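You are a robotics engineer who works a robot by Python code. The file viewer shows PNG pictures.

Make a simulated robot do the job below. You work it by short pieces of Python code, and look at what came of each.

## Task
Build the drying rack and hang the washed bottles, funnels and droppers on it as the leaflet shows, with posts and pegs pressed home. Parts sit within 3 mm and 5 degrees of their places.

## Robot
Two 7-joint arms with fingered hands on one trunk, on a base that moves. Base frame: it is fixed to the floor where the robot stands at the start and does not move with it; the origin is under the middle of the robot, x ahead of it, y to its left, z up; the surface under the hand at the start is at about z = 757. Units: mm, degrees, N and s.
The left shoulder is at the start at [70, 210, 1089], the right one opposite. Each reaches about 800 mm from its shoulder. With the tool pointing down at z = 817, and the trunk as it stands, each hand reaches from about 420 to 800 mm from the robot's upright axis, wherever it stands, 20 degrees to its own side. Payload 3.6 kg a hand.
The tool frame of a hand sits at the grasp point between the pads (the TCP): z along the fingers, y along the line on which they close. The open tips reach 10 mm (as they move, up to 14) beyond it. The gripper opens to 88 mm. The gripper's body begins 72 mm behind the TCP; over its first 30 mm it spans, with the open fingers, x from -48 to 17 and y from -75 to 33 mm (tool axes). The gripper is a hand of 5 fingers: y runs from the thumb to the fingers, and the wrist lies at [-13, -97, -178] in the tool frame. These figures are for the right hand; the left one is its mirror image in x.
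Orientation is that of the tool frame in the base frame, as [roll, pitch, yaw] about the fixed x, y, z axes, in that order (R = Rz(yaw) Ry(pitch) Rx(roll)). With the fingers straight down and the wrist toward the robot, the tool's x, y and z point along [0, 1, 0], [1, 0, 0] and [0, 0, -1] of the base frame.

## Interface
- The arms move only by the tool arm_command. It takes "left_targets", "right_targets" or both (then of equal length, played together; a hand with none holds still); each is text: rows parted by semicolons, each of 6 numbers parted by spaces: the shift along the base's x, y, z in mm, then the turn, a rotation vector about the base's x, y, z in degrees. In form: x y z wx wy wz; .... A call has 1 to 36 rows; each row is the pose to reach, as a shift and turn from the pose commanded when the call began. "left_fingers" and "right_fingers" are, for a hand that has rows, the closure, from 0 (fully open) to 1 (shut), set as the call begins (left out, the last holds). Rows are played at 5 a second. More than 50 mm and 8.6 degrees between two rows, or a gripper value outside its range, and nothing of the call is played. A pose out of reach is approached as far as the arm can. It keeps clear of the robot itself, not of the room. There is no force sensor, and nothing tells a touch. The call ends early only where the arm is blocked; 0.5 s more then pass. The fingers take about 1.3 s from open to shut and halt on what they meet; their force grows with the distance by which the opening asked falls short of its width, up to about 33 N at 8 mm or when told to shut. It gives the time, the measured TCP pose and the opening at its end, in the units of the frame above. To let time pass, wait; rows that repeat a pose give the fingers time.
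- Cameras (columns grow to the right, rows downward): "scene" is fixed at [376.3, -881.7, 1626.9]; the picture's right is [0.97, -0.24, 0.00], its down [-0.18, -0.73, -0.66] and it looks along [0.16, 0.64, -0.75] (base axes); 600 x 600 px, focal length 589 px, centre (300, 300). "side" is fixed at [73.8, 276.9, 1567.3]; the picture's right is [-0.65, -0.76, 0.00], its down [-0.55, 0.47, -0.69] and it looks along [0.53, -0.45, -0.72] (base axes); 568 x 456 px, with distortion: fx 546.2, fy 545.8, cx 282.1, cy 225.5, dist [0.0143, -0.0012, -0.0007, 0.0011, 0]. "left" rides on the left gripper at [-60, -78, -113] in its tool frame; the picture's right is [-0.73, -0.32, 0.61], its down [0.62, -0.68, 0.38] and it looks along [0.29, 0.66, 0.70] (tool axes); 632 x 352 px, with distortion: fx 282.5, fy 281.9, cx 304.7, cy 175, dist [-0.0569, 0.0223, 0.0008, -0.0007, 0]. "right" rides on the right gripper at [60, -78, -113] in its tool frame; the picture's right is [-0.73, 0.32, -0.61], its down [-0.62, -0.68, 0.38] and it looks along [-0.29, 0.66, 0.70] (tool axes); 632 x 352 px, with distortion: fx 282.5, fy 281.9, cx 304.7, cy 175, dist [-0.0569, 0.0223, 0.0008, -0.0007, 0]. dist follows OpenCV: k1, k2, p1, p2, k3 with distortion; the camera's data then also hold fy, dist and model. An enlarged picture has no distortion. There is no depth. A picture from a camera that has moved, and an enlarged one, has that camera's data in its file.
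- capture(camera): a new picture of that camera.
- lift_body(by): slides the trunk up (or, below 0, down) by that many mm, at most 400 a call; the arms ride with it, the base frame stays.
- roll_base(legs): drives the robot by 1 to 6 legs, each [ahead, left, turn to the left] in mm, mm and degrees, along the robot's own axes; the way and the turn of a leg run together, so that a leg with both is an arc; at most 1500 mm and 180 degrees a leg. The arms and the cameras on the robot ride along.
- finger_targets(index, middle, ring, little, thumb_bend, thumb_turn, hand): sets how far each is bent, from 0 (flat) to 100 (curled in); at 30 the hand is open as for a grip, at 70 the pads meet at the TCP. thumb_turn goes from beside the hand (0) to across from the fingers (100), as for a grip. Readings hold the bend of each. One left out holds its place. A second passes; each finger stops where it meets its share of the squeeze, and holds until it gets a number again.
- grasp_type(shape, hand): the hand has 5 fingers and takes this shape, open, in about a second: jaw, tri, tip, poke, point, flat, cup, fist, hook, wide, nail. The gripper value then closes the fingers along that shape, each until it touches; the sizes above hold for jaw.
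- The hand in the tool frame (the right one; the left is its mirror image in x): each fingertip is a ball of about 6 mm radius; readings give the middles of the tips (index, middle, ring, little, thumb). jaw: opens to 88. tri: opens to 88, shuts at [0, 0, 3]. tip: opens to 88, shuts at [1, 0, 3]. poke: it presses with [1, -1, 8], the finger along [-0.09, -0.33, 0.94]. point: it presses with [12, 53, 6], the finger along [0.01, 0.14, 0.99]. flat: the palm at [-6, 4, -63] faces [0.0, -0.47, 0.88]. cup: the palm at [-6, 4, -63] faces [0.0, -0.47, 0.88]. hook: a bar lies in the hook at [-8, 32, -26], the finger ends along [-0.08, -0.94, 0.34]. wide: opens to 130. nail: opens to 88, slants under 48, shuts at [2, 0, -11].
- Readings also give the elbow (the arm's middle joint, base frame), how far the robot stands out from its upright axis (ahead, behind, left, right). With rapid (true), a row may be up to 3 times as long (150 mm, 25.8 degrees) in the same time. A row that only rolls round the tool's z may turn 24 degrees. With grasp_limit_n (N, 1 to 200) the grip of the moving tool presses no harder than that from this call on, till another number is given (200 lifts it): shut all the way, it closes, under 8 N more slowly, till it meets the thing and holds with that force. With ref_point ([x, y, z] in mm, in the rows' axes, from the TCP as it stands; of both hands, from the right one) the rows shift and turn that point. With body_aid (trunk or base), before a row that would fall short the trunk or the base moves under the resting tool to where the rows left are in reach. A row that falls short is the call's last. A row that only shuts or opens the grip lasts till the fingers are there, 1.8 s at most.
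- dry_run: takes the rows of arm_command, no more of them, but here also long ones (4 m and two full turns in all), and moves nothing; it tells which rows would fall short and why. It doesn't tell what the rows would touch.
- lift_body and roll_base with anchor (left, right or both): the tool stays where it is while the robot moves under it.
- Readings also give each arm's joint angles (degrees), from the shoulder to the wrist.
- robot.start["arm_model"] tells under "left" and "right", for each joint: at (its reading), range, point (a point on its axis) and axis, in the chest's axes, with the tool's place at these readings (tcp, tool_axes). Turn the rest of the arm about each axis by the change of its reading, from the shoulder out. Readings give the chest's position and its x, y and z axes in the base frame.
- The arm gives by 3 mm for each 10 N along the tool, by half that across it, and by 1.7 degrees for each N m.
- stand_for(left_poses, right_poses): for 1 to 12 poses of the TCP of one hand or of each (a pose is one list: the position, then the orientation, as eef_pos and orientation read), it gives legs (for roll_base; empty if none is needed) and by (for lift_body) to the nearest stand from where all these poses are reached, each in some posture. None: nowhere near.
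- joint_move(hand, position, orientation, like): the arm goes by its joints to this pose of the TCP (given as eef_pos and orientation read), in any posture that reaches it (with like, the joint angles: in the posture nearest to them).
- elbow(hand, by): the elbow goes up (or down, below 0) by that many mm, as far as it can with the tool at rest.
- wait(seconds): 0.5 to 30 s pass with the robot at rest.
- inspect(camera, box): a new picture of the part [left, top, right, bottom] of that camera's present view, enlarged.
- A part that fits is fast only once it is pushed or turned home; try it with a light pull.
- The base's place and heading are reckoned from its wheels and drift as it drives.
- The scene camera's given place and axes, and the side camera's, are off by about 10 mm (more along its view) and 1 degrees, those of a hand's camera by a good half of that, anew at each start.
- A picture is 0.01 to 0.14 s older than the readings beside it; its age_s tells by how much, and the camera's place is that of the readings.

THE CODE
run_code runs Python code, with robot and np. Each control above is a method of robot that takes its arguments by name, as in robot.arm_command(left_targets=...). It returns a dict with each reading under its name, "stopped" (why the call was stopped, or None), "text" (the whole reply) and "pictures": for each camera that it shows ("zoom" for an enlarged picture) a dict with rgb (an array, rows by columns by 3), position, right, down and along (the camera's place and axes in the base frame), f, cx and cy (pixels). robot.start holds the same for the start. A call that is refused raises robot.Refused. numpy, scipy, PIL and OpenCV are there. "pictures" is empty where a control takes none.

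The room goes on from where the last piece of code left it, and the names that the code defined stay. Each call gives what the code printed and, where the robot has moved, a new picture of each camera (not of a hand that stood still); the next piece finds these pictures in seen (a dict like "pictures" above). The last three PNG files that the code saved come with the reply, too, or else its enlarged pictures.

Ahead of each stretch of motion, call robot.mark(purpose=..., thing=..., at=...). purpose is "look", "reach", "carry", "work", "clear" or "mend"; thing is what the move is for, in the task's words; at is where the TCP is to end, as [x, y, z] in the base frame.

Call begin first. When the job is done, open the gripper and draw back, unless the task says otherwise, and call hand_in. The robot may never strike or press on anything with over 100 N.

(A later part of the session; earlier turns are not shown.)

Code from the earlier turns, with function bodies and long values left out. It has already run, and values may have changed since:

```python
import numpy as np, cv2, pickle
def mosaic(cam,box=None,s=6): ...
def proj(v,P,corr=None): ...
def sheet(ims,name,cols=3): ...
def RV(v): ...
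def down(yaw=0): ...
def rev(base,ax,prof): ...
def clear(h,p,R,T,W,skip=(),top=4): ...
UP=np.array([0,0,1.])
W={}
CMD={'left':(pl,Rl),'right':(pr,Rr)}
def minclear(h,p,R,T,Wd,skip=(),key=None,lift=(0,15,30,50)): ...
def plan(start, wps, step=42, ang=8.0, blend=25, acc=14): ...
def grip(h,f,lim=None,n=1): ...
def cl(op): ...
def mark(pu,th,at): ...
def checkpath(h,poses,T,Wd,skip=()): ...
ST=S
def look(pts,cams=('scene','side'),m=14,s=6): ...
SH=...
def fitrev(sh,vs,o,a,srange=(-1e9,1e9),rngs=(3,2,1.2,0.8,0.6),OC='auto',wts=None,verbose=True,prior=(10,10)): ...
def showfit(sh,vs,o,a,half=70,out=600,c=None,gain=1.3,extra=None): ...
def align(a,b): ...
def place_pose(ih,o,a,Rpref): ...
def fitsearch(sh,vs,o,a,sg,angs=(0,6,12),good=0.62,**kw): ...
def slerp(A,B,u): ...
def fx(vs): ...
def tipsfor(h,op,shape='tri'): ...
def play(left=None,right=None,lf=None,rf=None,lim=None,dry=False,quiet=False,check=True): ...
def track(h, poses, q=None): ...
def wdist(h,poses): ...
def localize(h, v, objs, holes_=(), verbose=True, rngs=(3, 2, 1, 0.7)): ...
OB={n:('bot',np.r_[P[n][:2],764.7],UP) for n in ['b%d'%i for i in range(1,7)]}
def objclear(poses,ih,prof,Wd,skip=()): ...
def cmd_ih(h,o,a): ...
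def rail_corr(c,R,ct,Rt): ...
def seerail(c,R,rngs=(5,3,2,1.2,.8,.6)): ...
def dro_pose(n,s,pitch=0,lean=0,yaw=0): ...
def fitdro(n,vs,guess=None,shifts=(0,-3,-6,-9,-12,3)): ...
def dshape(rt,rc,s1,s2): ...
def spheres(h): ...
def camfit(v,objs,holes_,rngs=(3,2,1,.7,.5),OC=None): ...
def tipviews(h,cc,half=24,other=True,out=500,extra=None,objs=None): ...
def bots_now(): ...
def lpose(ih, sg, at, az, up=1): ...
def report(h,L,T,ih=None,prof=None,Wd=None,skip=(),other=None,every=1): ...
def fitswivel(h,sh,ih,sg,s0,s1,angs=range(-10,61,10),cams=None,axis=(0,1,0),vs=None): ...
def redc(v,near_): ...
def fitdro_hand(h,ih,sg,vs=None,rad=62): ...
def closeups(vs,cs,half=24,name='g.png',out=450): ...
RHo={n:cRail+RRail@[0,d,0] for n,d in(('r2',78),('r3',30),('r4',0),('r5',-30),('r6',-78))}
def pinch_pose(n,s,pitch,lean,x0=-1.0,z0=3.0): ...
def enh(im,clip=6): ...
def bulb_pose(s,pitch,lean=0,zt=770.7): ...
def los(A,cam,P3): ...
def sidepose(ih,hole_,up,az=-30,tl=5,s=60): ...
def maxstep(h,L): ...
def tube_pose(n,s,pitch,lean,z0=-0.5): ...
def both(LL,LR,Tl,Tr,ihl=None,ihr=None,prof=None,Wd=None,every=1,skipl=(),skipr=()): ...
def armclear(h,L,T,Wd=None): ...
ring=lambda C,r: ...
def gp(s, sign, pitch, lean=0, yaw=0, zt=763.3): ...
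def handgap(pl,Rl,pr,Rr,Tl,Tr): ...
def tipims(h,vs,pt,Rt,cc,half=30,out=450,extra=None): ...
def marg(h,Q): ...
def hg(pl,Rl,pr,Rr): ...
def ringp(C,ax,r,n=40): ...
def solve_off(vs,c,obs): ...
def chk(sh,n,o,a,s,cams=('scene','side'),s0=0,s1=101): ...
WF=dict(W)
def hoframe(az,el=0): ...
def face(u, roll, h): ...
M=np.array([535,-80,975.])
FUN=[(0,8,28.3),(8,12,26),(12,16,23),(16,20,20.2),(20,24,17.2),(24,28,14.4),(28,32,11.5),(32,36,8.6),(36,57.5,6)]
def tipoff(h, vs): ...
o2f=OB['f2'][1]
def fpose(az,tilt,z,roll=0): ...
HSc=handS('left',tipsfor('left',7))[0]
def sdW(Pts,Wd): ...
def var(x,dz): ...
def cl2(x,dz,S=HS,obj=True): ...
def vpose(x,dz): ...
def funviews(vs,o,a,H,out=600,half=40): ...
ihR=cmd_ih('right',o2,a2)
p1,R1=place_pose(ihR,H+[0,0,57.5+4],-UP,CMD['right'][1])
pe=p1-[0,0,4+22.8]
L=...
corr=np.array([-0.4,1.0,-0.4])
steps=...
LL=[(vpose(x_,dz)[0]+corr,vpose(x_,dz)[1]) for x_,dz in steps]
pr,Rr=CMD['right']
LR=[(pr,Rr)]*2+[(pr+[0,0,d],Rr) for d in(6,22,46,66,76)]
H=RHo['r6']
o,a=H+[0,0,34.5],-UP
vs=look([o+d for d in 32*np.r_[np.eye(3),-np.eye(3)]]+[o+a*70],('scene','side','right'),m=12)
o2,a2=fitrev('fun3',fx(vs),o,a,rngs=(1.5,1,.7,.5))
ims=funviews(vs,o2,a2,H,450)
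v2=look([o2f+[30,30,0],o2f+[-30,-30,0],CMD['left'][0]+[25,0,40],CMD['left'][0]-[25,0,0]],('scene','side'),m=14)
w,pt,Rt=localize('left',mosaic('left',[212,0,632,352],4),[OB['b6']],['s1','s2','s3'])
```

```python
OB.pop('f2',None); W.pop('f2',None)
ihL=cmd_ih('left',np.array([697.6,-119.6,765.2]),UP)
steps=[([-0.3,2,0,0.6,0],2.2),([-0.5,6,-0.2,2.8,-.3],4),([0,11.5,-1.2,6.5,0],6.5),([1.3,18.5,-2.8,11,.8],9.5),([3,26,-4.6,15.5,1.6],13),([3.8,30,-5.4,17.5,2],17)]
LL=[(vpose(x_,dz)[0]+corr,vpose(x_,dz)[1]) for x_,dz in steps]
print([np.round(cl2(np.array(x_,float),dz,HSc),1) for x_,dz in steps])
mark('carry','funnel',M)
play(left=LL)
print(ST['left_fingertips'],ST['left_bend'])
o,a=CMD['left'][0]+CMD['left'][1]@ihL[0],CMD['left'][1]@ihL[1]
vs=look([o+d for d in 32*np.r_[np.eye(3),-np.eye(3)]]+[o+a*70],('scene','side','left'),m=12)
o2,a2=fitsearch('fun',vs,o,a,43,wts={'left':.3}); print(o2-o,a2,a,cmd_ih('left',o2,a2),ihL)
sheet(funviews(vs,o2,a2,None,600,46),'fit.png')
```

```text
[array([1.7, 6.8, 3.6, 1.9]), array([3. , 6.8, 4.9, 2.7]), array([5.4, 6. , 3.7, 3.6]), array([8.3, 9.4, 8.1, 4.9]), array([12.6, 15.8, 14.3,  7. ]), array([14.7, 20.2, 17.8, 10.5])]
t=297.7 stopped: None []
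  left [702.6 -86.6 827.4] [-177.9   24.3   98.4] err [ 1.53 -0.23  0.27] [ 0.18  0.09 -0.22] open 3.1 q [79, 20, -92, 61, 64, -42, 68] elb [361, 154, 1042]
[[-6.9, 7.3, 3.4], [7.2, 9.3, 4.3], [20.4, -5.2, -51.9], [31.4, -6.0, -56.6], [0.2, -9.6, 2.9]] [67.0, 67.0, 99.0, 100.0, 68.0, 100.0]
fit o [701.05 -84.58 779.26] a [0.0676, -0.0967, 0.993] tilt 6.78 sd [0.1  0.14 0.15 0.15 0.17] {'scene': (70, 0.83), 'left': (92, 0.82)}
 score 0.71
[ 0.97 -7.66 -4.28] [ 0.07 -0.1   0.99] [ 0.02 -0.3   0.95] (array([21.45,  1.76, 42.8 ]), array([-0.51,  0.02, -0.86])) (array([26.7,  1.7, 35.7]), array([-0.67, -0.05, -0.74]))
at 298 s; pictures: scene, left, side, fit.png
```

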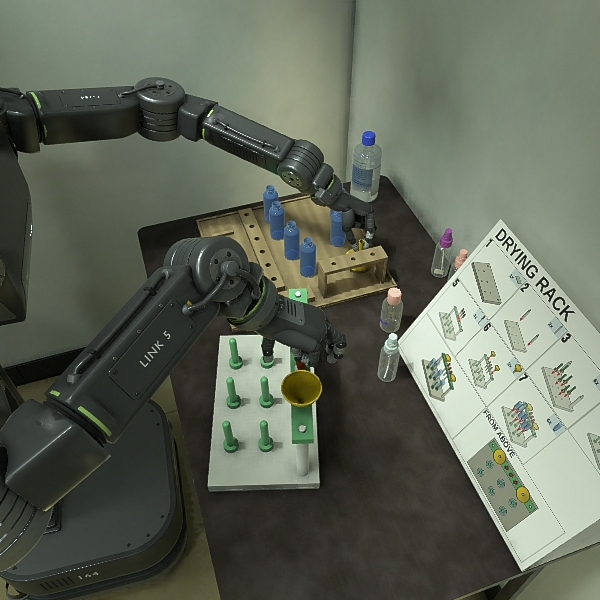

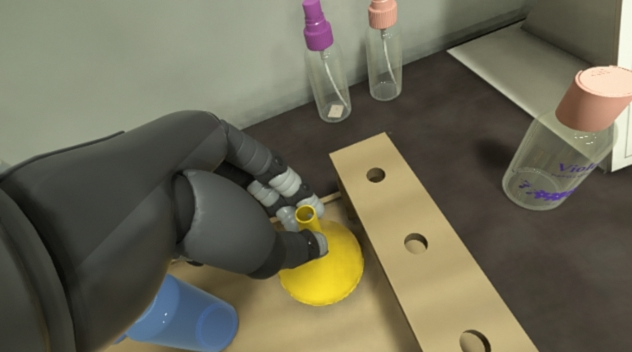

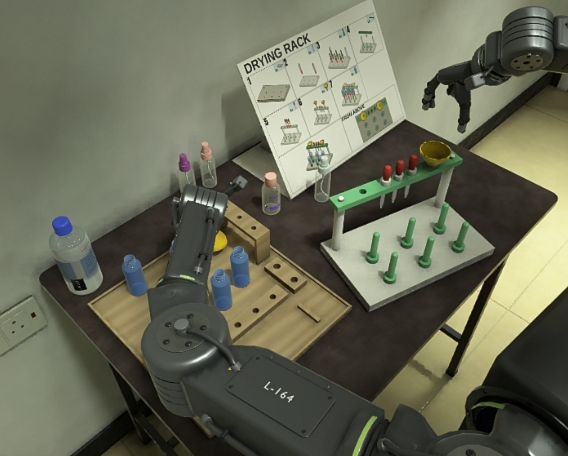

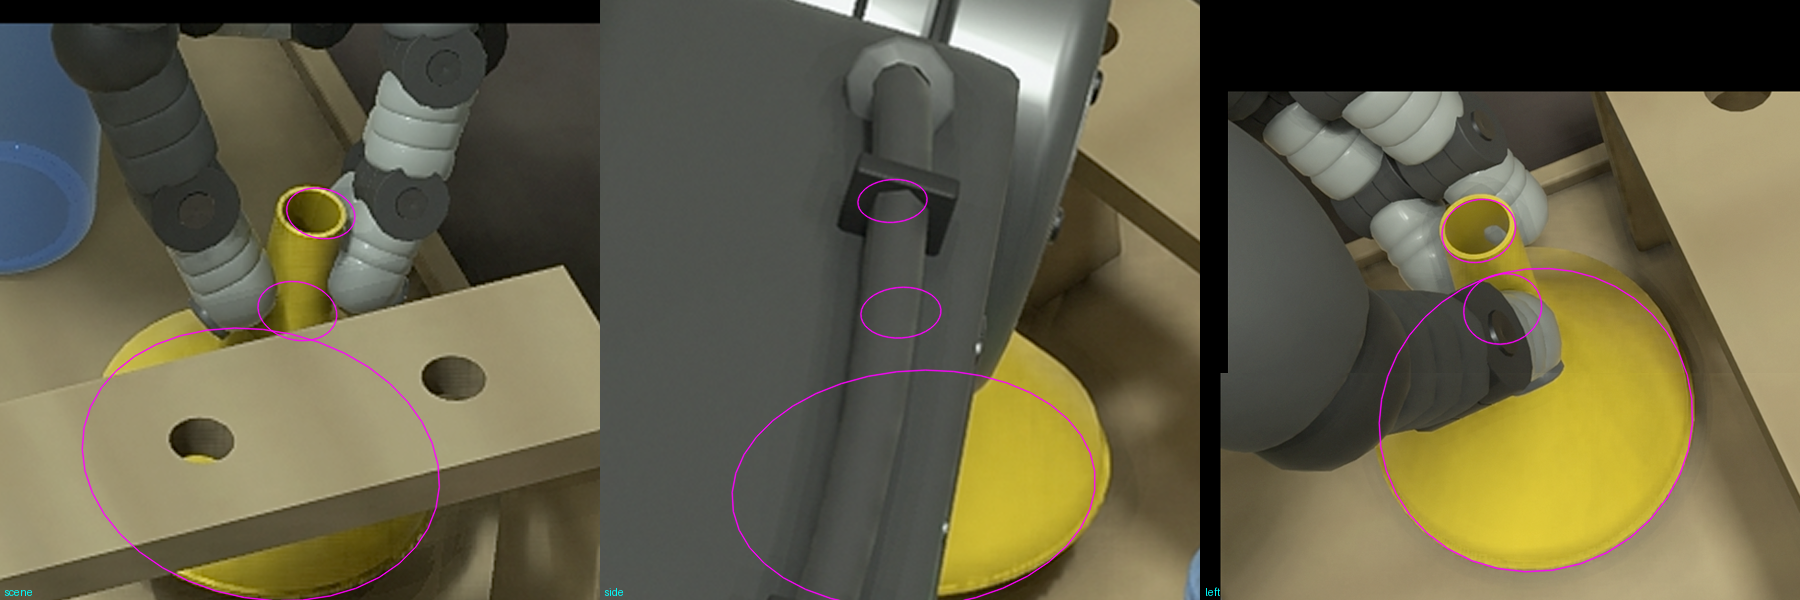

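```python
ihL=cmd_ih('left',o2,a2); Tl=np.array(ST['left_fingertips']); pl,Rl=CMD['left']; pr,Rr=CMD['right']
gpt=ihL[0]+45*ihL[1]
def swung(dg): 
    a_=RV([0,-dg,0])@ihL[1]; return gpt-45*a_,a_
print(swung(6)[1])
ih6=swung(6); ih16=swung(16)
uF=hoframe(-95,6); RHR2=face(-uF,0,'right')
R0=align(Rl@ih6[1],-uF)@Rl; RH=RV(uF*-8)@R0; pH=M+uF*5-RH@ih6[0]
pre=(M+uF*(3+32),RHR2)
LL=plan(CMD['left'],[(pl+[0,9,16],Rl,14,8),(pl+[-2,18,55],Rl,30),(pl+[-20,25,115],slerp(Rl,RH,0.12),38),(pH+[40,5,-2],slerp(Rl,RH,0.75)),(pH,RH)],ang=7.8)
LR=plan(CMD['right'],[(np.array([520,-260,1035.]),slerp(Rr,RHR2,0.5)),(pre[0]+uF*30,RHR2),pre],ang=7.8); LR=[CMD['right']]*max(0,len(LL)-len(LR)+2)+LR
Tr=tipsfor('right',72)
ok=both(LL,LR,Tl,Tr,ihl=ihL,prof=FUN,every=1)
print(objclear(LL,ih16,FUN,W),armclear('right',LR,Tr),armclear('left',LL,Tl),track('left',LL)[-1].round(0),track('right',LR)[-1].round(0))
```

```text
[-0.42  0.02 -0.91]
 0 L[701. -82. 835.] (15.9, 'b6', 'little') R[ 487. -456. 1017.] (68.0, 'Fr6', 'thumbtip') gap 345.4 elbL y156 objL (16.5, 'stand')
 1 L[701. -76. 848.] (18.0, 'b6', 'little') R[ 487. -456. 1017.] (68.0, 'Fr6', 'thumbtip') gap 346.1 elbL y163 objL (21.9, 'stand')
 2 L[699. -71. 871.] (34.2, 'b6', 'little') R[ 487. -456. 1017.] (68.0, 'Fr6', 'thumbtip') gap 341.0 elbL y171 objL (18.0, 'stand')
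 3 L[694. -66. 900.] (56.8, 'b6', 'middletip') R[ 487. -456. 1017.] (68.0, 'Fr6', 'thumbtip') gap 339.2 elbL y187 objL (23.9, 'stand')
 4 L[683. -62. 932.] (76.4, 'b6', 'middletip') R[ 487. -456. 1017.] (68.0, 'Fr6', 'thumbtip') gap 343.5 elbL y208 objL (39.3, 'b6')
 5 L[671. -59. 944.] (85.0, 'b6', 'middletip') R[ 488. -448. 1018.] (68.9, 'Fr6', 'thumbtip') gap 350.3 elbL y228 objL (51.1, 'b6')
 6 L[658. -55. 948.] (85.0, 'b6', 'little') R[ 491. -429. 1019.] (70.8, 'd2R', 'indextip') gap 354.5 elbL y246 objL (55.4, 'b6')
 7 L[645. -51. 951.] (84.2, 'b6', 'little') R[ 496. -400. 1022.] (70.5, 'd2R', 'middletip') gap 351.5 elbL y262 objL (54.3, 'b4')
 8 L[632. -48. 954.] (85.9, 'b6', 'little') R[ 502. -366. 1025.] (72.1, 'd3R', 'middletip') gap 317.1 elbL y276 objL (53.2, 'b4')
 9 L[619. -44. 957.] (82.7, 'b3', 'little') R[ 508. -332. 1028.] (74.3, 'd1R', 'middletip') gap 283.6 elbL y288 objL (53.2, 'b4')
10 L[606. -41. 960.] (75.6, 'b3', 'little') R[ 514. -297. 1032.] (87.7, 'd1R', 'middletip') gap 250.9 elbL y298 objL (57.3, 'b4')
11 L[593. -37. 963.] (67.9, 'b2', 'palm') R[ 519. -265. 1033.] (89.0, 'd1R', 'little') gap 220.8 elbL y306 objL (62.6, 'b4')
12 L[580. -34. 966.] (58.8, 'b2', 'palm') R[ 521. -242. 1026.] (86.5, 'd1R', 'little') gap 198.6 elbL y310 objL (69.4, 'b4')
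13 L[567. -33. 967.] (51.1, 'b2', 'palm') R[ 523. -221. 1017.] (79.3, 'd1R', 'palm') gap 177.1 elbL y309 objL (76.5, 'b4')
14 L[554. -35. 968.] (45.8, 'b2', 'palm') R[ 525. -201. 1008.] (72.4, 'd1R', 'palm') gap 154.0 elbL y302 objL (84.9, 'b4')
15 L[544. -36. 969.] (46.0, 'b2', 'palm') R[ 526. -181.  999.] (61.9, 'PA', 'little') gap 131.2 elbL y291 objL (93.5, 'b4')
16 L[538. -37. 969.] (48.5, 'b2', 'palm') R[ 528. -161.  989.] (45.6, 'PA', 'palm') gap 110.0 elbL y283 objL (98.7, 'b4')
17 L[535. -37. 969.] (49.9, 'b2', 'palm') R[ 530. -142.  982.] (38.7, 'PA', 'palm') gap 90.5 elbL y279 objL (99, '')
18 L[535. -37. 969.] (49.9, 'b2', 'palm') R[ 531. -123.  980.] (43.4, 'railR', 'palm') gap 73.1 elbL y279 objL (99, '')
19 L[535. -37. 969.] (49.9, 'b2', 'palm') R[ 532. -115.  979.] (46.7, 'railR', 'palm') gap 65.7 elbL y279 objL (99, '')
steps (np.float64(33.8), np.float64(7.42)) (np.float64(34.9), np.float64(7.36)) ik 0.1 0.2 wd 399.0 340.0
20 rows; ['every row is in reach']
(5.8, 'stand', 0) (56.4, 'd1R', 17) (96.3, 'b3', 0) [ 21.  44. -34. 108. 133. -13.  45.   0.] [ 57.  44. -72. 115.   3. -20. 150.   0.]
at 298 s; pictures: scene, side
```

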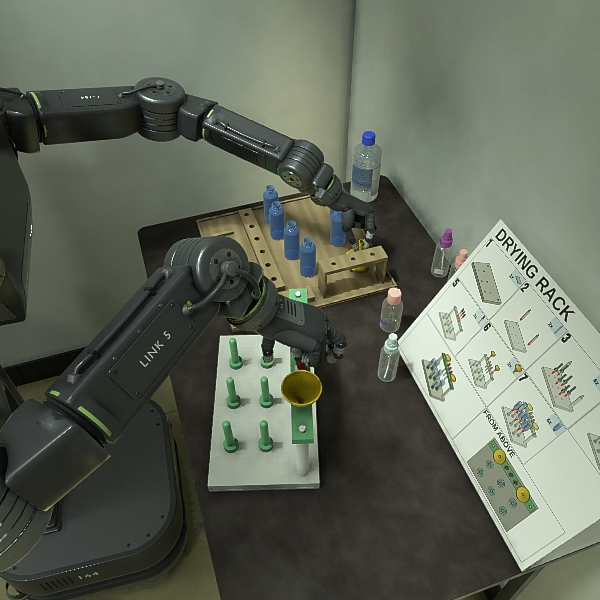

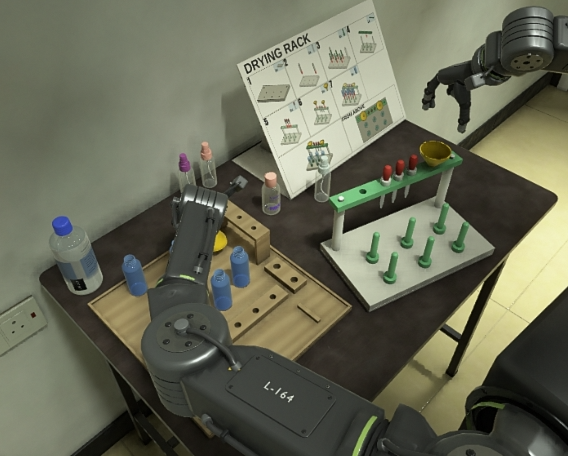

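```python
mark('carry','funnel',pH)
play(left=LL,right=LR,rf=cl(72))
print(ST['left_fingertips'],ST['left_bend'],ST['stands out'])
pl,Rl=CMD['left']; o,a=pl+Rl@ih6[0],Rl@ih6[1]
vs=look([o+d for d in 40*np.r_[np.eye(3),-np.eye(3)]]+[o+a*62],('scene','side','left','right'),m=12)
o2,a2=fitsearch('fun',fx(vs),o,a,45,angs=(0,7,14),good=0.75); print(o2-o,a2,a,cmd_ih('left',o2,a2))
sheet(funviews(vs,o2,a2,None,600,56),'fit.png',cols=2)
```

```text
t=303.0 stopped: None []
  left [533.6 -37.3 968. ] [ -41.3   51.7 -130.7] err [-1.36 -0.11 -0.96] [-0.12  0.07  0.25] open 3.1 q [20, 44, -33, 109, 131, -13, 47] elb [175, 280, 887]
  right [ 532.3 -115.   977.4] [-178.4  -84.2   83.3] err [ 0.33 -0.32 -1.26] [ 0.22  0.14 -0.11] open 74.0 q [56, 44, -70, 115, 5, -20, 148] elb [266, -539, 970]
[[-7.9, 8.1, 3.0], [7.2, 9.3, 4.3], [20.4, -4.4, -53.7], [31.4, -6.0, -56.6], [-0.5, -8.6, 3.4]] [68.0, 67.0, 100.0, 100.0, 68.0, 100.0] [592.0, 267.0, 492.0, 474.0]
fit o [536.49 -83.8  984.39] a [-0.0017, 0.9495, -0.3138] tilt 71.71 sd [0.04 0.04 0.05 0.12 0.13] {'scene': (99, 0.84), 'side': (117, 0.97)}
 score 0.82
[1.92 1.15 8.87] [-0.    0.95 -0.31] [ 0.09  0.99 -0.1 ] (array([ 8.99, -0.23, 48.29]), array([-0.2 ,  0.03, -0.98]))
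at 303 s; pictures: scene, right, left, side, fit.png
```

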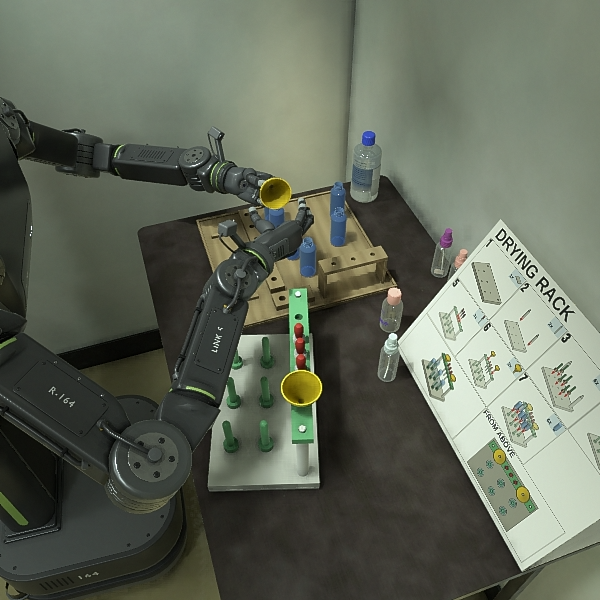

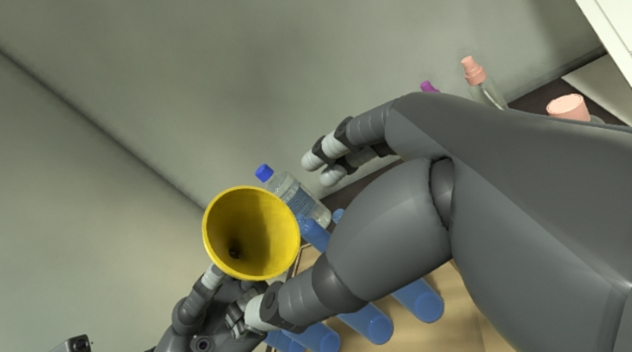

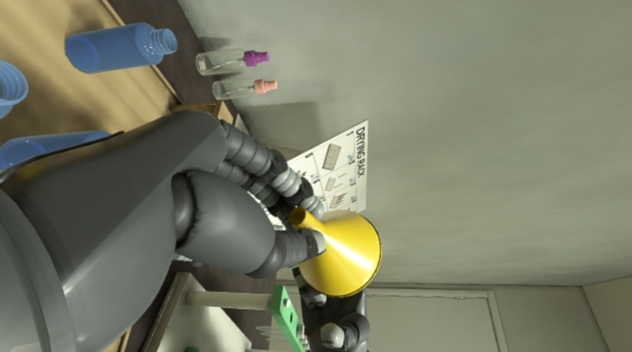

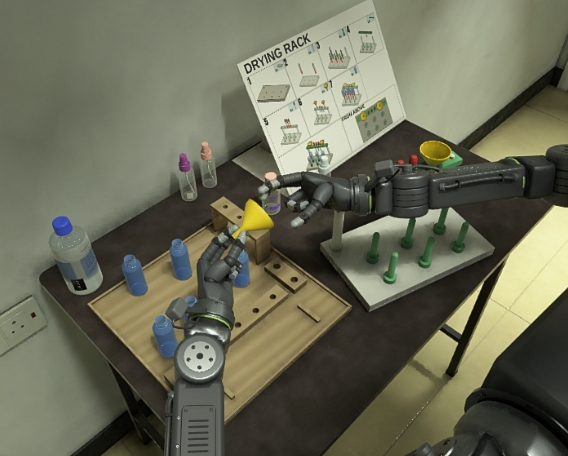

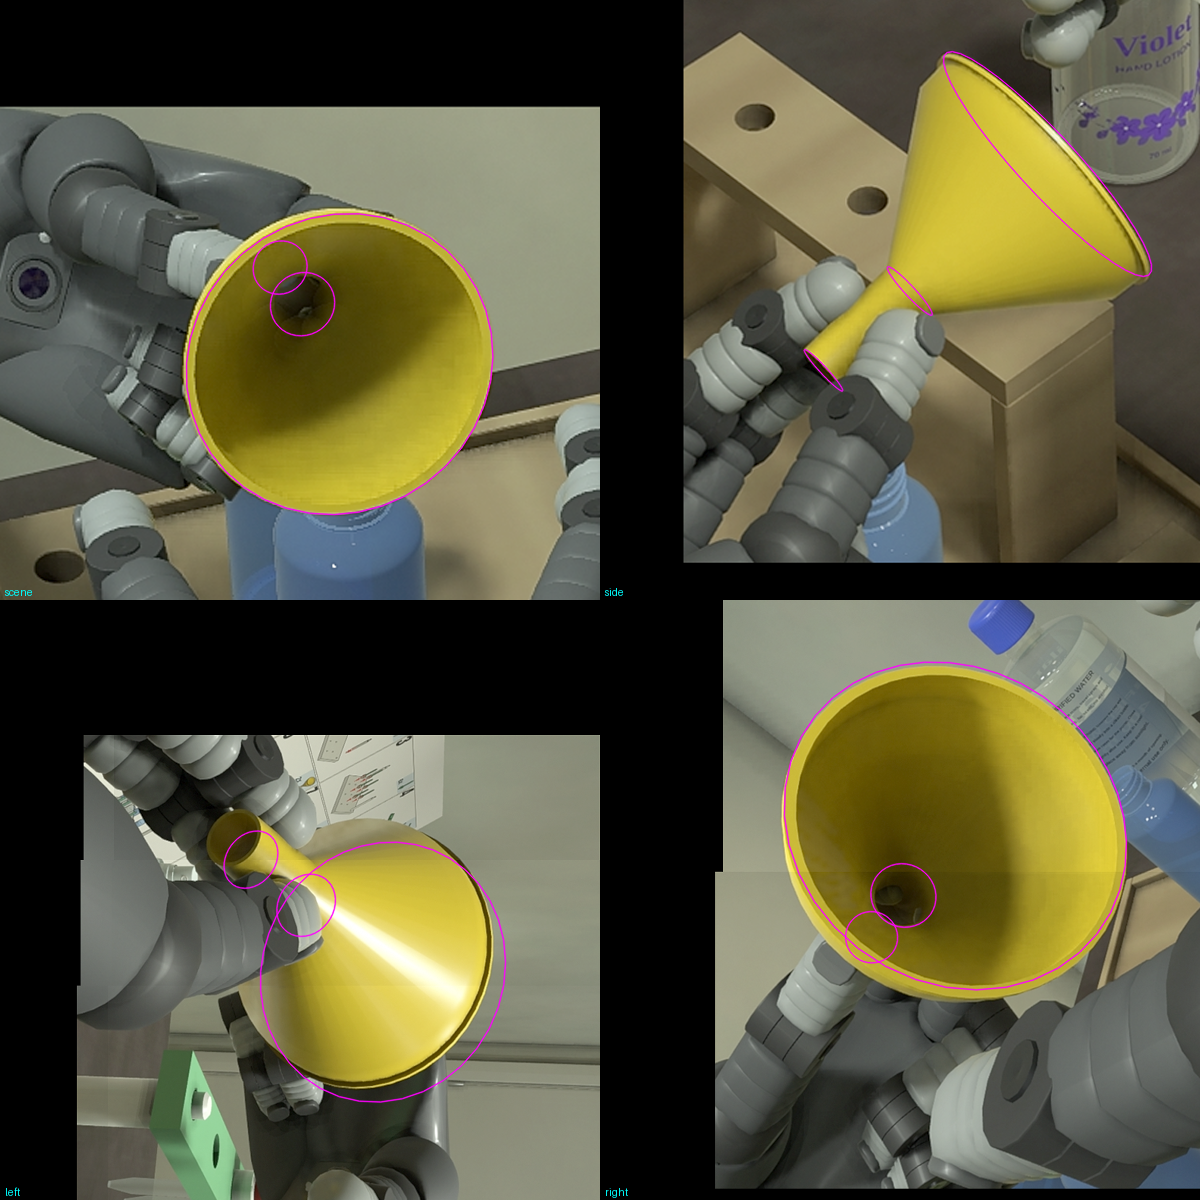

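```python
g=o2+45*a2; ax=np.cross(a2,-CMD['left'][1][:,2]); ax/=np.linalg.norm(ax); a3=RV(ax*1.8)@a2; o3=g-45*a3; print(o3-o2)
pr,Rr=CMD['right']; Rg=align(Rr[:,2],a3)@Rr; pg=o3+a3*4.0-Rg@[0,0,3]
L=plan(CMD['right'],[(pg-a3*16,slerp(Rr,Rg,0.85),16,8),(pg,Rg,12)],ang=7)
print(len(L),checkpath('right',L,tipsfor('right',66),{'f':rev(o2,a2,FUN)}))
mark('reach','funnel',pg)
play(right=L,rf=cl(66))
grip('right',1.0,lim=4)
print(ST['right_fingertips'],ST['right_bend'],ST['left_bend'])
vs=look([o3+d for d in 38*np.r_[np.eye(3),-np.eye(3)]]+[o3+a3*58],('scene','side'),m=12)
o2,a2=fitrev('fun',vs,o3,a3,rngs=(3,2,1,.7,.5)); ihR=cmd_ih('right',o2,a2); print(ihR)
sheet(showfit('fun',vs,o2,a2,half=52,out=600),'fit.png',cols=2)
```

```text
[0.78 0.39 1.11]
7 ((3.3, 'f', 'thumbtip'), 6)
t=304.8 stopped: None []
  right [537.5 -82.  984.2] [-174.6  -70.6   86. ] err [ 0.25  0.47 -0.96] [0.46 0.49 0.39] open 65.5 q [82, 40, -92, 111, 28, -21, 137] elb [317, -518, 1062]
t=306.1 stopped: None []
  right [537.3 -82.2 984.2] [-175.2  -70.5   86.5] err [ 0.05  0.27 -0.96] [0.35 0.3  0.32] open 51.5 q [82, 40, -92, 111, 28, -21, 137] elb [317, -518, 1062]
[[8.1, 30.7, 3.0], [-7.5, 31.1, 3.1], [-20.5, -6.4, -48.9], [-30.2, -7.0, -53.8], [0.1, -33.3, 3.4]] [47.0, 47.0, 97.0, 98.0, 46.0, 99.0] [68.0, 67.0, 100.0, 100.0, 67.0, 100.0]
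fit o [536.66 -83.19 984.98] a [-0.0277, 0.9511, -0.3076] tilt 72.09 sd [0.07 0.06 0.07 0.11 0.15] {'scene': (44, 0.93), 'side': (100, 0.96)}
(array([-0.42, -0.6 , -0.6 ]), array([ 0.03, -0.01,  1.  ]))
at 306 s; pictures: scene, right, side, fit.png
```

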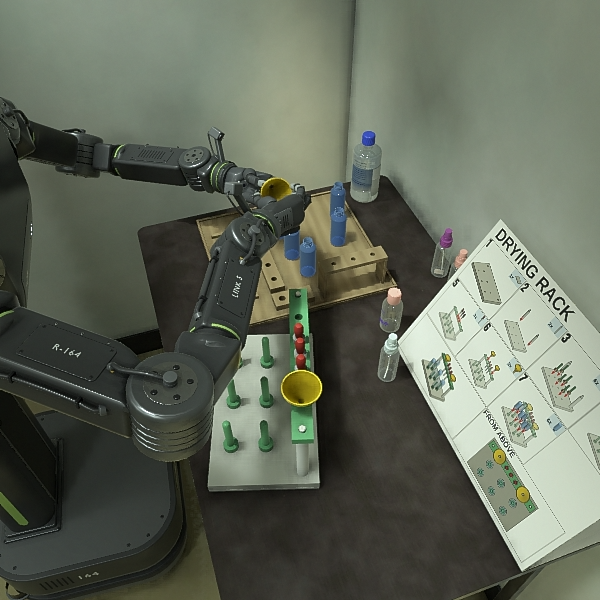

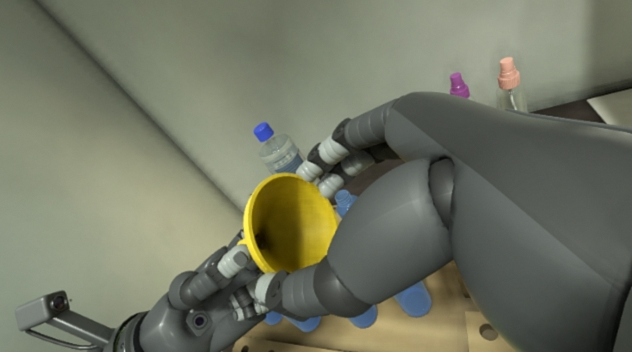

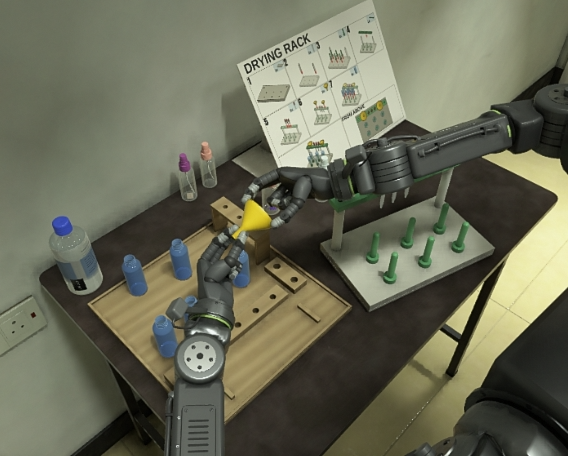

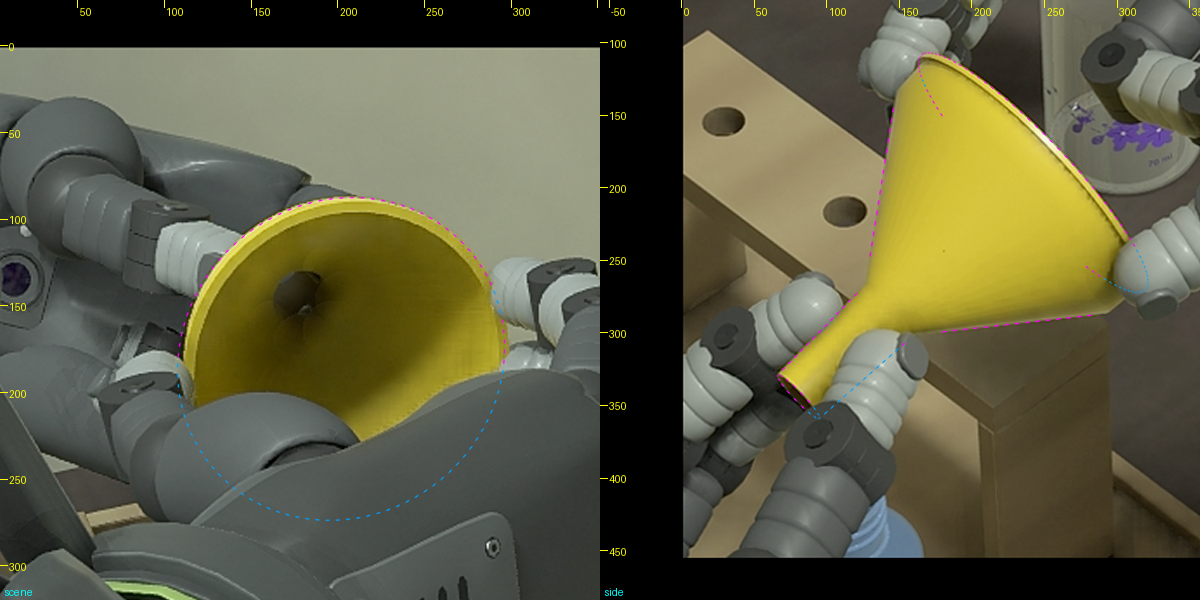

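```python
pl,Rl=CMD['left']; pr,Rr=CMD['right']; Tr=np.array(ST['right_fingertips'])
ph,Rh=place_pose(ihR,RHo['r2']+[0,0,57.5+12],-UP,down(-5))
LR=[CMD['right']]*2+plan(CMD['right'],[(pr-Rr[:,2]*28,Rr,18),(np.array([535,-235,1020.]),slerp(Rr,Rh,0.75)),(ph+[2,8,20],Rh,30,10),(ph,Rh,16)],ang=7.8)
def botpose(n,yaw=0,s=81): return OB[n][1]*[1,1,0]+[0,0,764.9+s+3.2],down(yaw)
for n in('b1','b2','b3','b4','b5','b6'):
    print(n,[(yaw,minclear('left',*botpose(n,yaw),tipsfor('left',32),W,skip=(n,))[:2],wdist('left',[botpose(n,yaw)])[0]) for yaw in(-25,-12,0)])
pb,Rb=botpose('b4',-12)
LL=[CMD['left']]*6+plan(CMD['left'],[(pb+[-8,8,85],slerp(Rl,Rb,0.9),42,15),(pb+[0,0,30],Rb,25)],ang=7.8)
Tl=tipsfor('left',32)
ok=both(LL,LR,Tl,Tr,ihr=ihR,prof=FUN,every=2)
print(armclear('right',LR,Tr),armclear('left',LL,Tl),track('left',LL)[-1].round(0))
```

```text
b1 [(-25, (22.0, 'b2'), np.float64(424.0)), (-12, (26.9, 'b2'), np.float64(411.0)), (0, (31.6, 'b2'), np.float64(404.0))]
b2 [(-25, (29.7, 'b1'), np.float64(418.0)), (-12, (31.3, 'b1'), np.float64(407.0)), (0, (29.9, 'b1'), np.float64(403.0))]
b3 [(-25, (19.0, 'b4'), np.float64(435.0)), (-12, (22.8, 'b4'), np.float64(428.0)), (0, (27.1, 'b4'), np.float64(427.0))]
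b4 [(-25, (24.0, 'stand'), np.float64(463.0)), (-12, (28.1, 'stand'), np.float64(458.0)), (0, (32.3, 'stand'), np.float64(459.0))]
b5 [(-25, (27.9, 'water'), np.float64(561.0)), (-12, (30.6, 'water'), np.float64(550.0)), (0, (32.4, 'water'), np.float64(544.0))]
b6 [(-25, (49.9, 'b5'), np.float64(537.0)), (-12, (47.0, 'b5'), np.float64(529.0)), (0, (44.7, 'b5'), np.float64(526.0))]
 0 L[535. -37. 969.] (49.9, 'b2', 'palm') R[537. -82. 985.] (80.6, 'railR', 'flange') gap 31.5 elbL y279 objR (99, '')
 2 L[535. -37. 969.] (49.9, 'b2', 'palm') R[537. -92. 988.] (78.0, 'd1R', 'wrist') gap 40.7 elbL y279 objR (99, '')
 4 L[535. -37. 969.] (49.9, 'b2', 'palm') R[ 538. -119.  997.] (83.0, 'd1R', 'wrist') gap 68.7 elbL y279 objR (99, '')
 6 L[536. -38. 968.] (49.1, 'b2', 'palm') R[ 537. -153. 1004.] (94.2, 'PA', 'little') gap 101.6 elbL y283 objR (99, '')
 8 L[541. -41. 965.] (47.0, 'b2', 'palm') R[ 536. -189. 1011.] (99, '', '') gap 134.2 elbL y300 objR (87.6, 'PA')
10 L[548. -45. 960.] (53.7, 'b2', 'palm') R[ 535. -225. 1018.] (99, '', '') gap 166.0 elbL y313 objR (65.6, 'railR')
12 L[555. -49. 956.] (67.0, 'b3', 'little') R[ 530. -259. 1010.] (90.3, 'PA', 'middletip') gap 193.3 elbL y313 objR (40.0, 'PA')
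14 L[563. -53. 951.] (73.9, 'b3', 'little') R[ 524. -293.  995.] (64.9, 'd1R', 'thumbtip') gap 219.9 elbL y305 objR (32.1, 'railR')
16 L[570. -57. 946.] (76.3, 'b4', 'middletip') R[ 522. -303.  975.] (46.5, 'd1R', 'thumbtip') gap 195.8 elbL y291 objR (12.1, 'railR')
18 L[577. -61. 942.] (73.0, 'b4', 'middletip') R[ 522. -303.  975.] (46.5, 'd1R', 'thumbtip') gap 163.2 elbL y272 objR (12.1, 'railR')
20 L[584. -66. 937.] (70.4, 'b4', 'middletip') R[ 522. -303.  975.] (46.5, 'd1R', 'thumbtip') gap 131.5 elbL y249 objR (12.1, 'railR')
22 L[590. -70. 923.] (58.5, 'b4', 'middletip') R[ 522. -303.  975.] (46.5, 'd1R', 'thumbtip') gap 111.8 elbL y228 objR (12.1, 'railR')
24 L[596. -75. 886.] (24.9, 'b4', 'indextip') R[ 522. -303.  975.] (46.5, 'd1R', 'thumbtip') gap 114.1 elbL y207 objR (12.1, 'railR')
25 L[597. -76. 879.] (19.2, 'b4', 'thumbtip') R[ 522. -303.  975.] (46.5, 'd1R', 'thumbtip') gap 116.5 elbL y203 objR (12.1, 'railR')
steps (np.float64(20.2), np.float64(7.47)) (np.float64(20.2), np.float64(7.7)) ik 0.1 0.1 wd 399.0 361.0
26 rows; ['every row is in reach']
(84.2, 'd1R', 3) (96.1, 'tray', 0) [ 86.  29. -92.  93.  55. -65.  60.   0.]
at 306 s; pictures: scene, side
```

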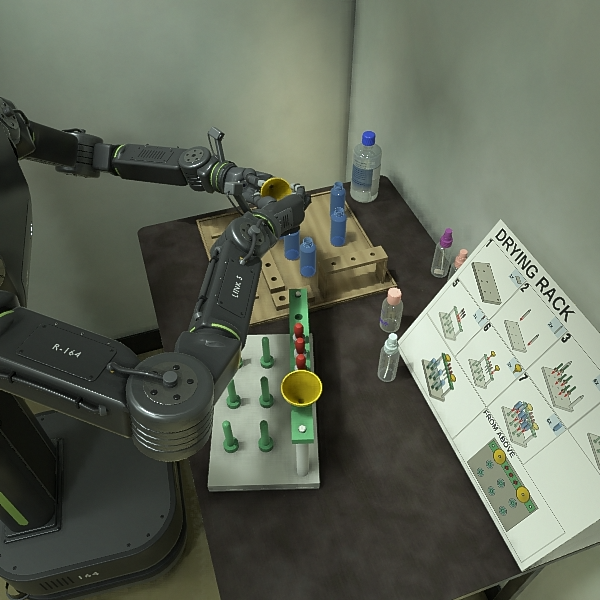

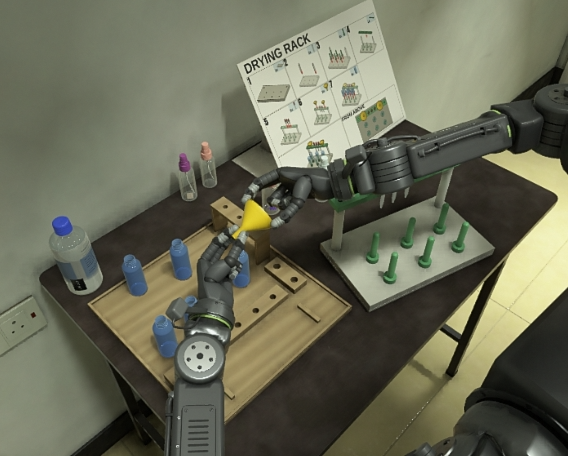

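```python
pb,Rb=botpose('b4',-5)
LL=[CMD['left']]*4+plan(CMD['left'],[(pb+[-8,8,85],slerp(Rl,Rb,0.9),42,15),(pb+[0,0,30],Rb,25)],ang=7.9)
print(len(LL),maxstep('left',LL))
mark('carry','funnel',ph)
play(left=LL,right=LR,lf=cl(32))
print(ST['right_fingertips'],ST['right_bend'])
o,a=CMD['right'][0]+CMD['right'][1]@ihR[0],CMD['right'][1]@ihR[1]
vs=look([o+d for d in 32*np.r_[np.eye(3),-np.eye(3)]]+[o+a*70],('scene','side','right'),m=12)
o2,a2=fitsearch('fun2',fx(vs),o,a,4,good=0.85); print(o2-o,a2,'tip-hole',o2+57.5*a2-RHo['r2'],cmd_ih('right',o2,a2))
sheet(funviews(vs,o2,a2,RHo['r2']),'fit.png')
```

```text
23 (np.float64(21.0), np.float64(7.79))
t=312.5 stopped: None []
  left [596.2 -78.2 879.3] [-179.9   -0.1   85.1] err [-0.52 -2.06  0.2 ] [0.11 0.09 0.1 ] open 30.0 q [92, 28, -99, 94, 56, -66, 72] elb [357, 196, 1102]
  right [ 522.1 -303.1  973.6] [179.5   1.7  84.9] err [ 0.41  0.37 -1.71] [ 0.16  0.01 -0.09] open 51.2 q [129, 43, -126, 118, 72, -64, 82] elb [266, -536, 1230]
[[7.4, 31.0, 1.8], [-7.5, 31.1, 3.1], [-20.4, -4.9, -52.9], [-30.5, -5.9, -56.4], [0.1, -33.3, 3.4]] [47.0, 47.0, 100.0, 100.0, 46.0, 99.0]
fit o [ 522.19 -305.75  972.86] a [0.0086, -0.0122, -0.9999] tilt 0.86 sd [0.09 0.06 0.05 0.11 0.11] {'scene': (65, 1.0), 'side': (64, 1.0)}
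 score 1.00
[ 1.14 -1.93 -3.06] [ 0.01 -0.01 -1.  ] tip-hole [ 1.64 -2.64  8.94] (array([-2.15,  0.68,  2.53]), array([0.02, 0.  , 1.  ]))
at 313 s; pictures: scene, right, left, side, fit.png
```

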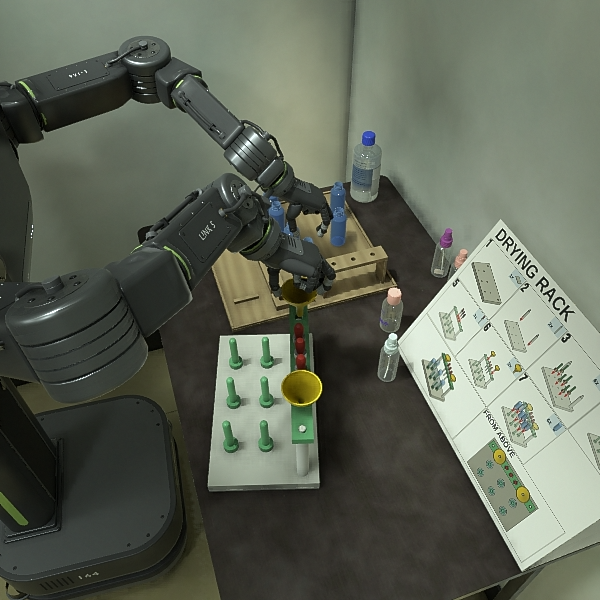

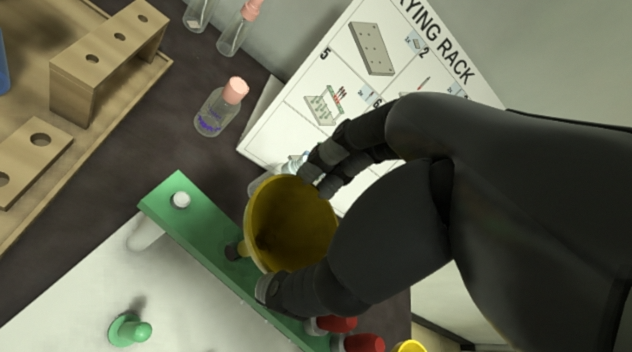

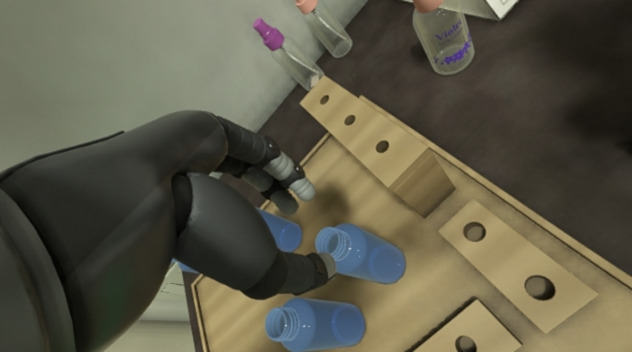

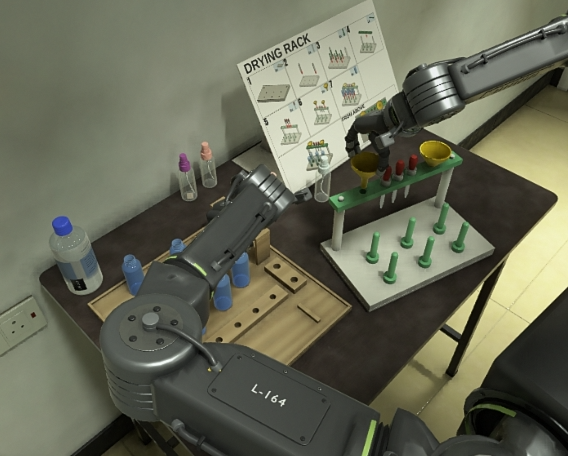

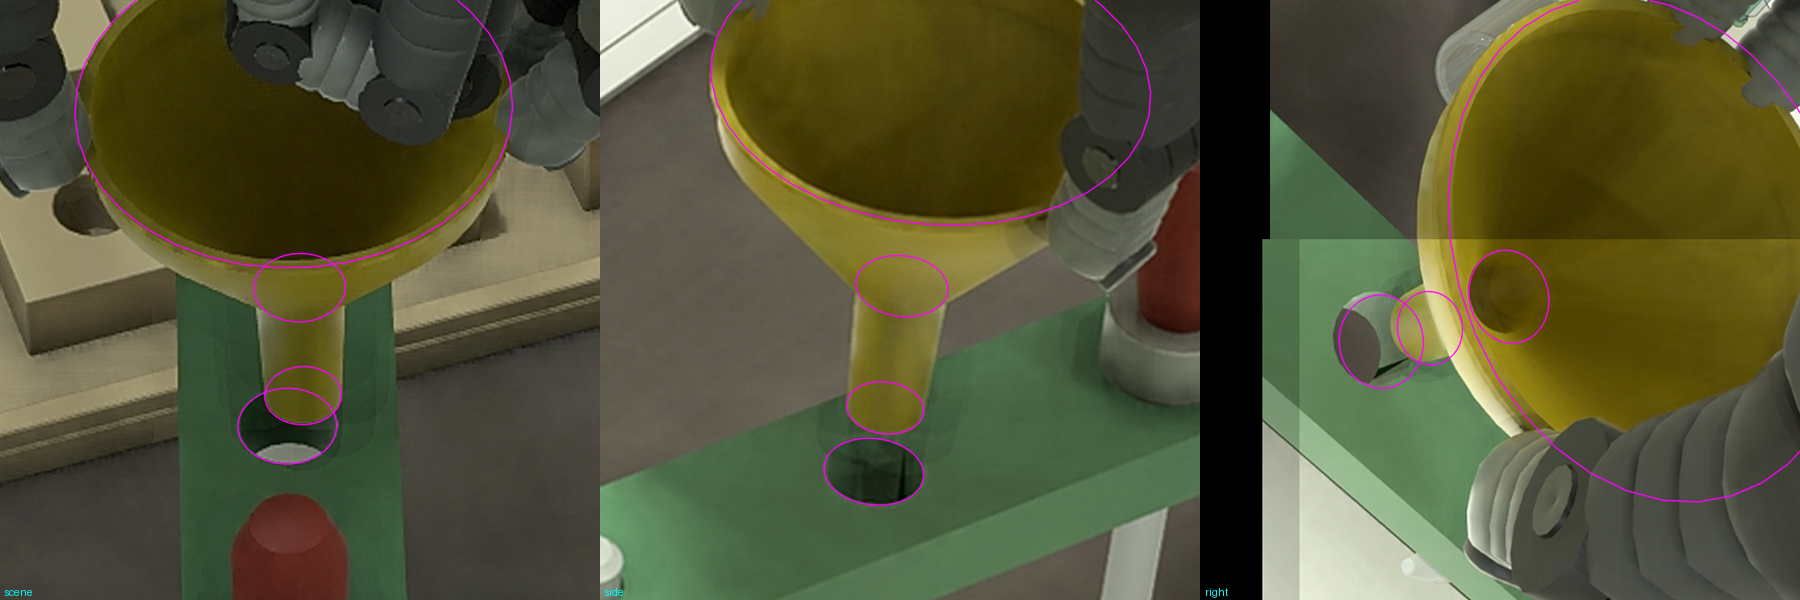

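```python
ihR=cmd_ih('right',o2,a2); H=RHo['r2']
p1,R1=place_pose(ihR,H+[0,0,57.5+4],-UP,CMD['right'][1]); pe=p1-[0,0,4+22.6]
print(clear('right',pe,R1,tipsfor('right',68),W)[:3])
mark('carry','funnel',pe)
L=[(p1+[0,0,3],R1),(p1,R1)]+[(p1-[0,0,d],R1) for d in(2.5,7,13,19.5,24.3,26.6)]
play(right=L)
o,a=pe+R1@ihR[0],-UP
vs=look([o+d for d in 32*np.r_[np.eye(3),-np.eye(3)]]+[o+a*70],('scene','side'),m=12)
o2,a2=fitrev('fun3',vs,o,a,rngs=(2,1,.7,.5)); print(o2-H,a2)
ims=funviews(vs,o2,a2,H,450)
def seebot(n):
    ob=OB[n][1]; v2=look([ob+[18,18,0],ob-[18,18,0],ob+[25,0,125],ob+[-25,0,125]],('scene','side'),m=14)
    w,pt,Rt=localize('left',mosaic('left',[212,0,632,352],4),bots_now(),['s1','s2','s3'],verbose=True); v2['left']=w
    return v2,pt,Rt
v2,pt,Rt=seebot('b4')
sheet(ims+tipims('left',v2,pt,Rt,OB['b4'][1]+[0,0,95],42,450,extra=lambda v:[proj(v,ringp(OB['b4'][1]+[0,0,89],UP,8.9))]),'fit.png')
```

```text
[(29.7, 'd1R', 'ring'), (34.0, 'railR', 'indextip'), (45.3, 'PA', 'indextip')]
t=314.7 stopped: None []
  right [ 520.3 -300.1  943.2] [-180.     1.2   84.7] err [-0.27  1.47 -0.61] [-0.   -0.03 -0.31] open 51.0 q [122, 44, -124, 119, 66, -64, 85] elb [275, -541, 1211]
fit o [ 520.98 -302.98  942.63] a [-0.0114, 0.0083, -0.9999] tilt 0.81 sd [0.06 0.06 0.06 0.2  0.17] {'scene': (86, 0.88), 'side': (65, 0.85)}
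[-0.07  0.84 36.21] [-0.01  0.01 -1.  ]
loc [-0.68 -0.78  0.43 -0.38 -0.21 -0.05] n 457 inl 0.93 true-cmd [-1.2  -3.04  0.63]
at 315 s; pictures: scene, right, side, fit.png
```

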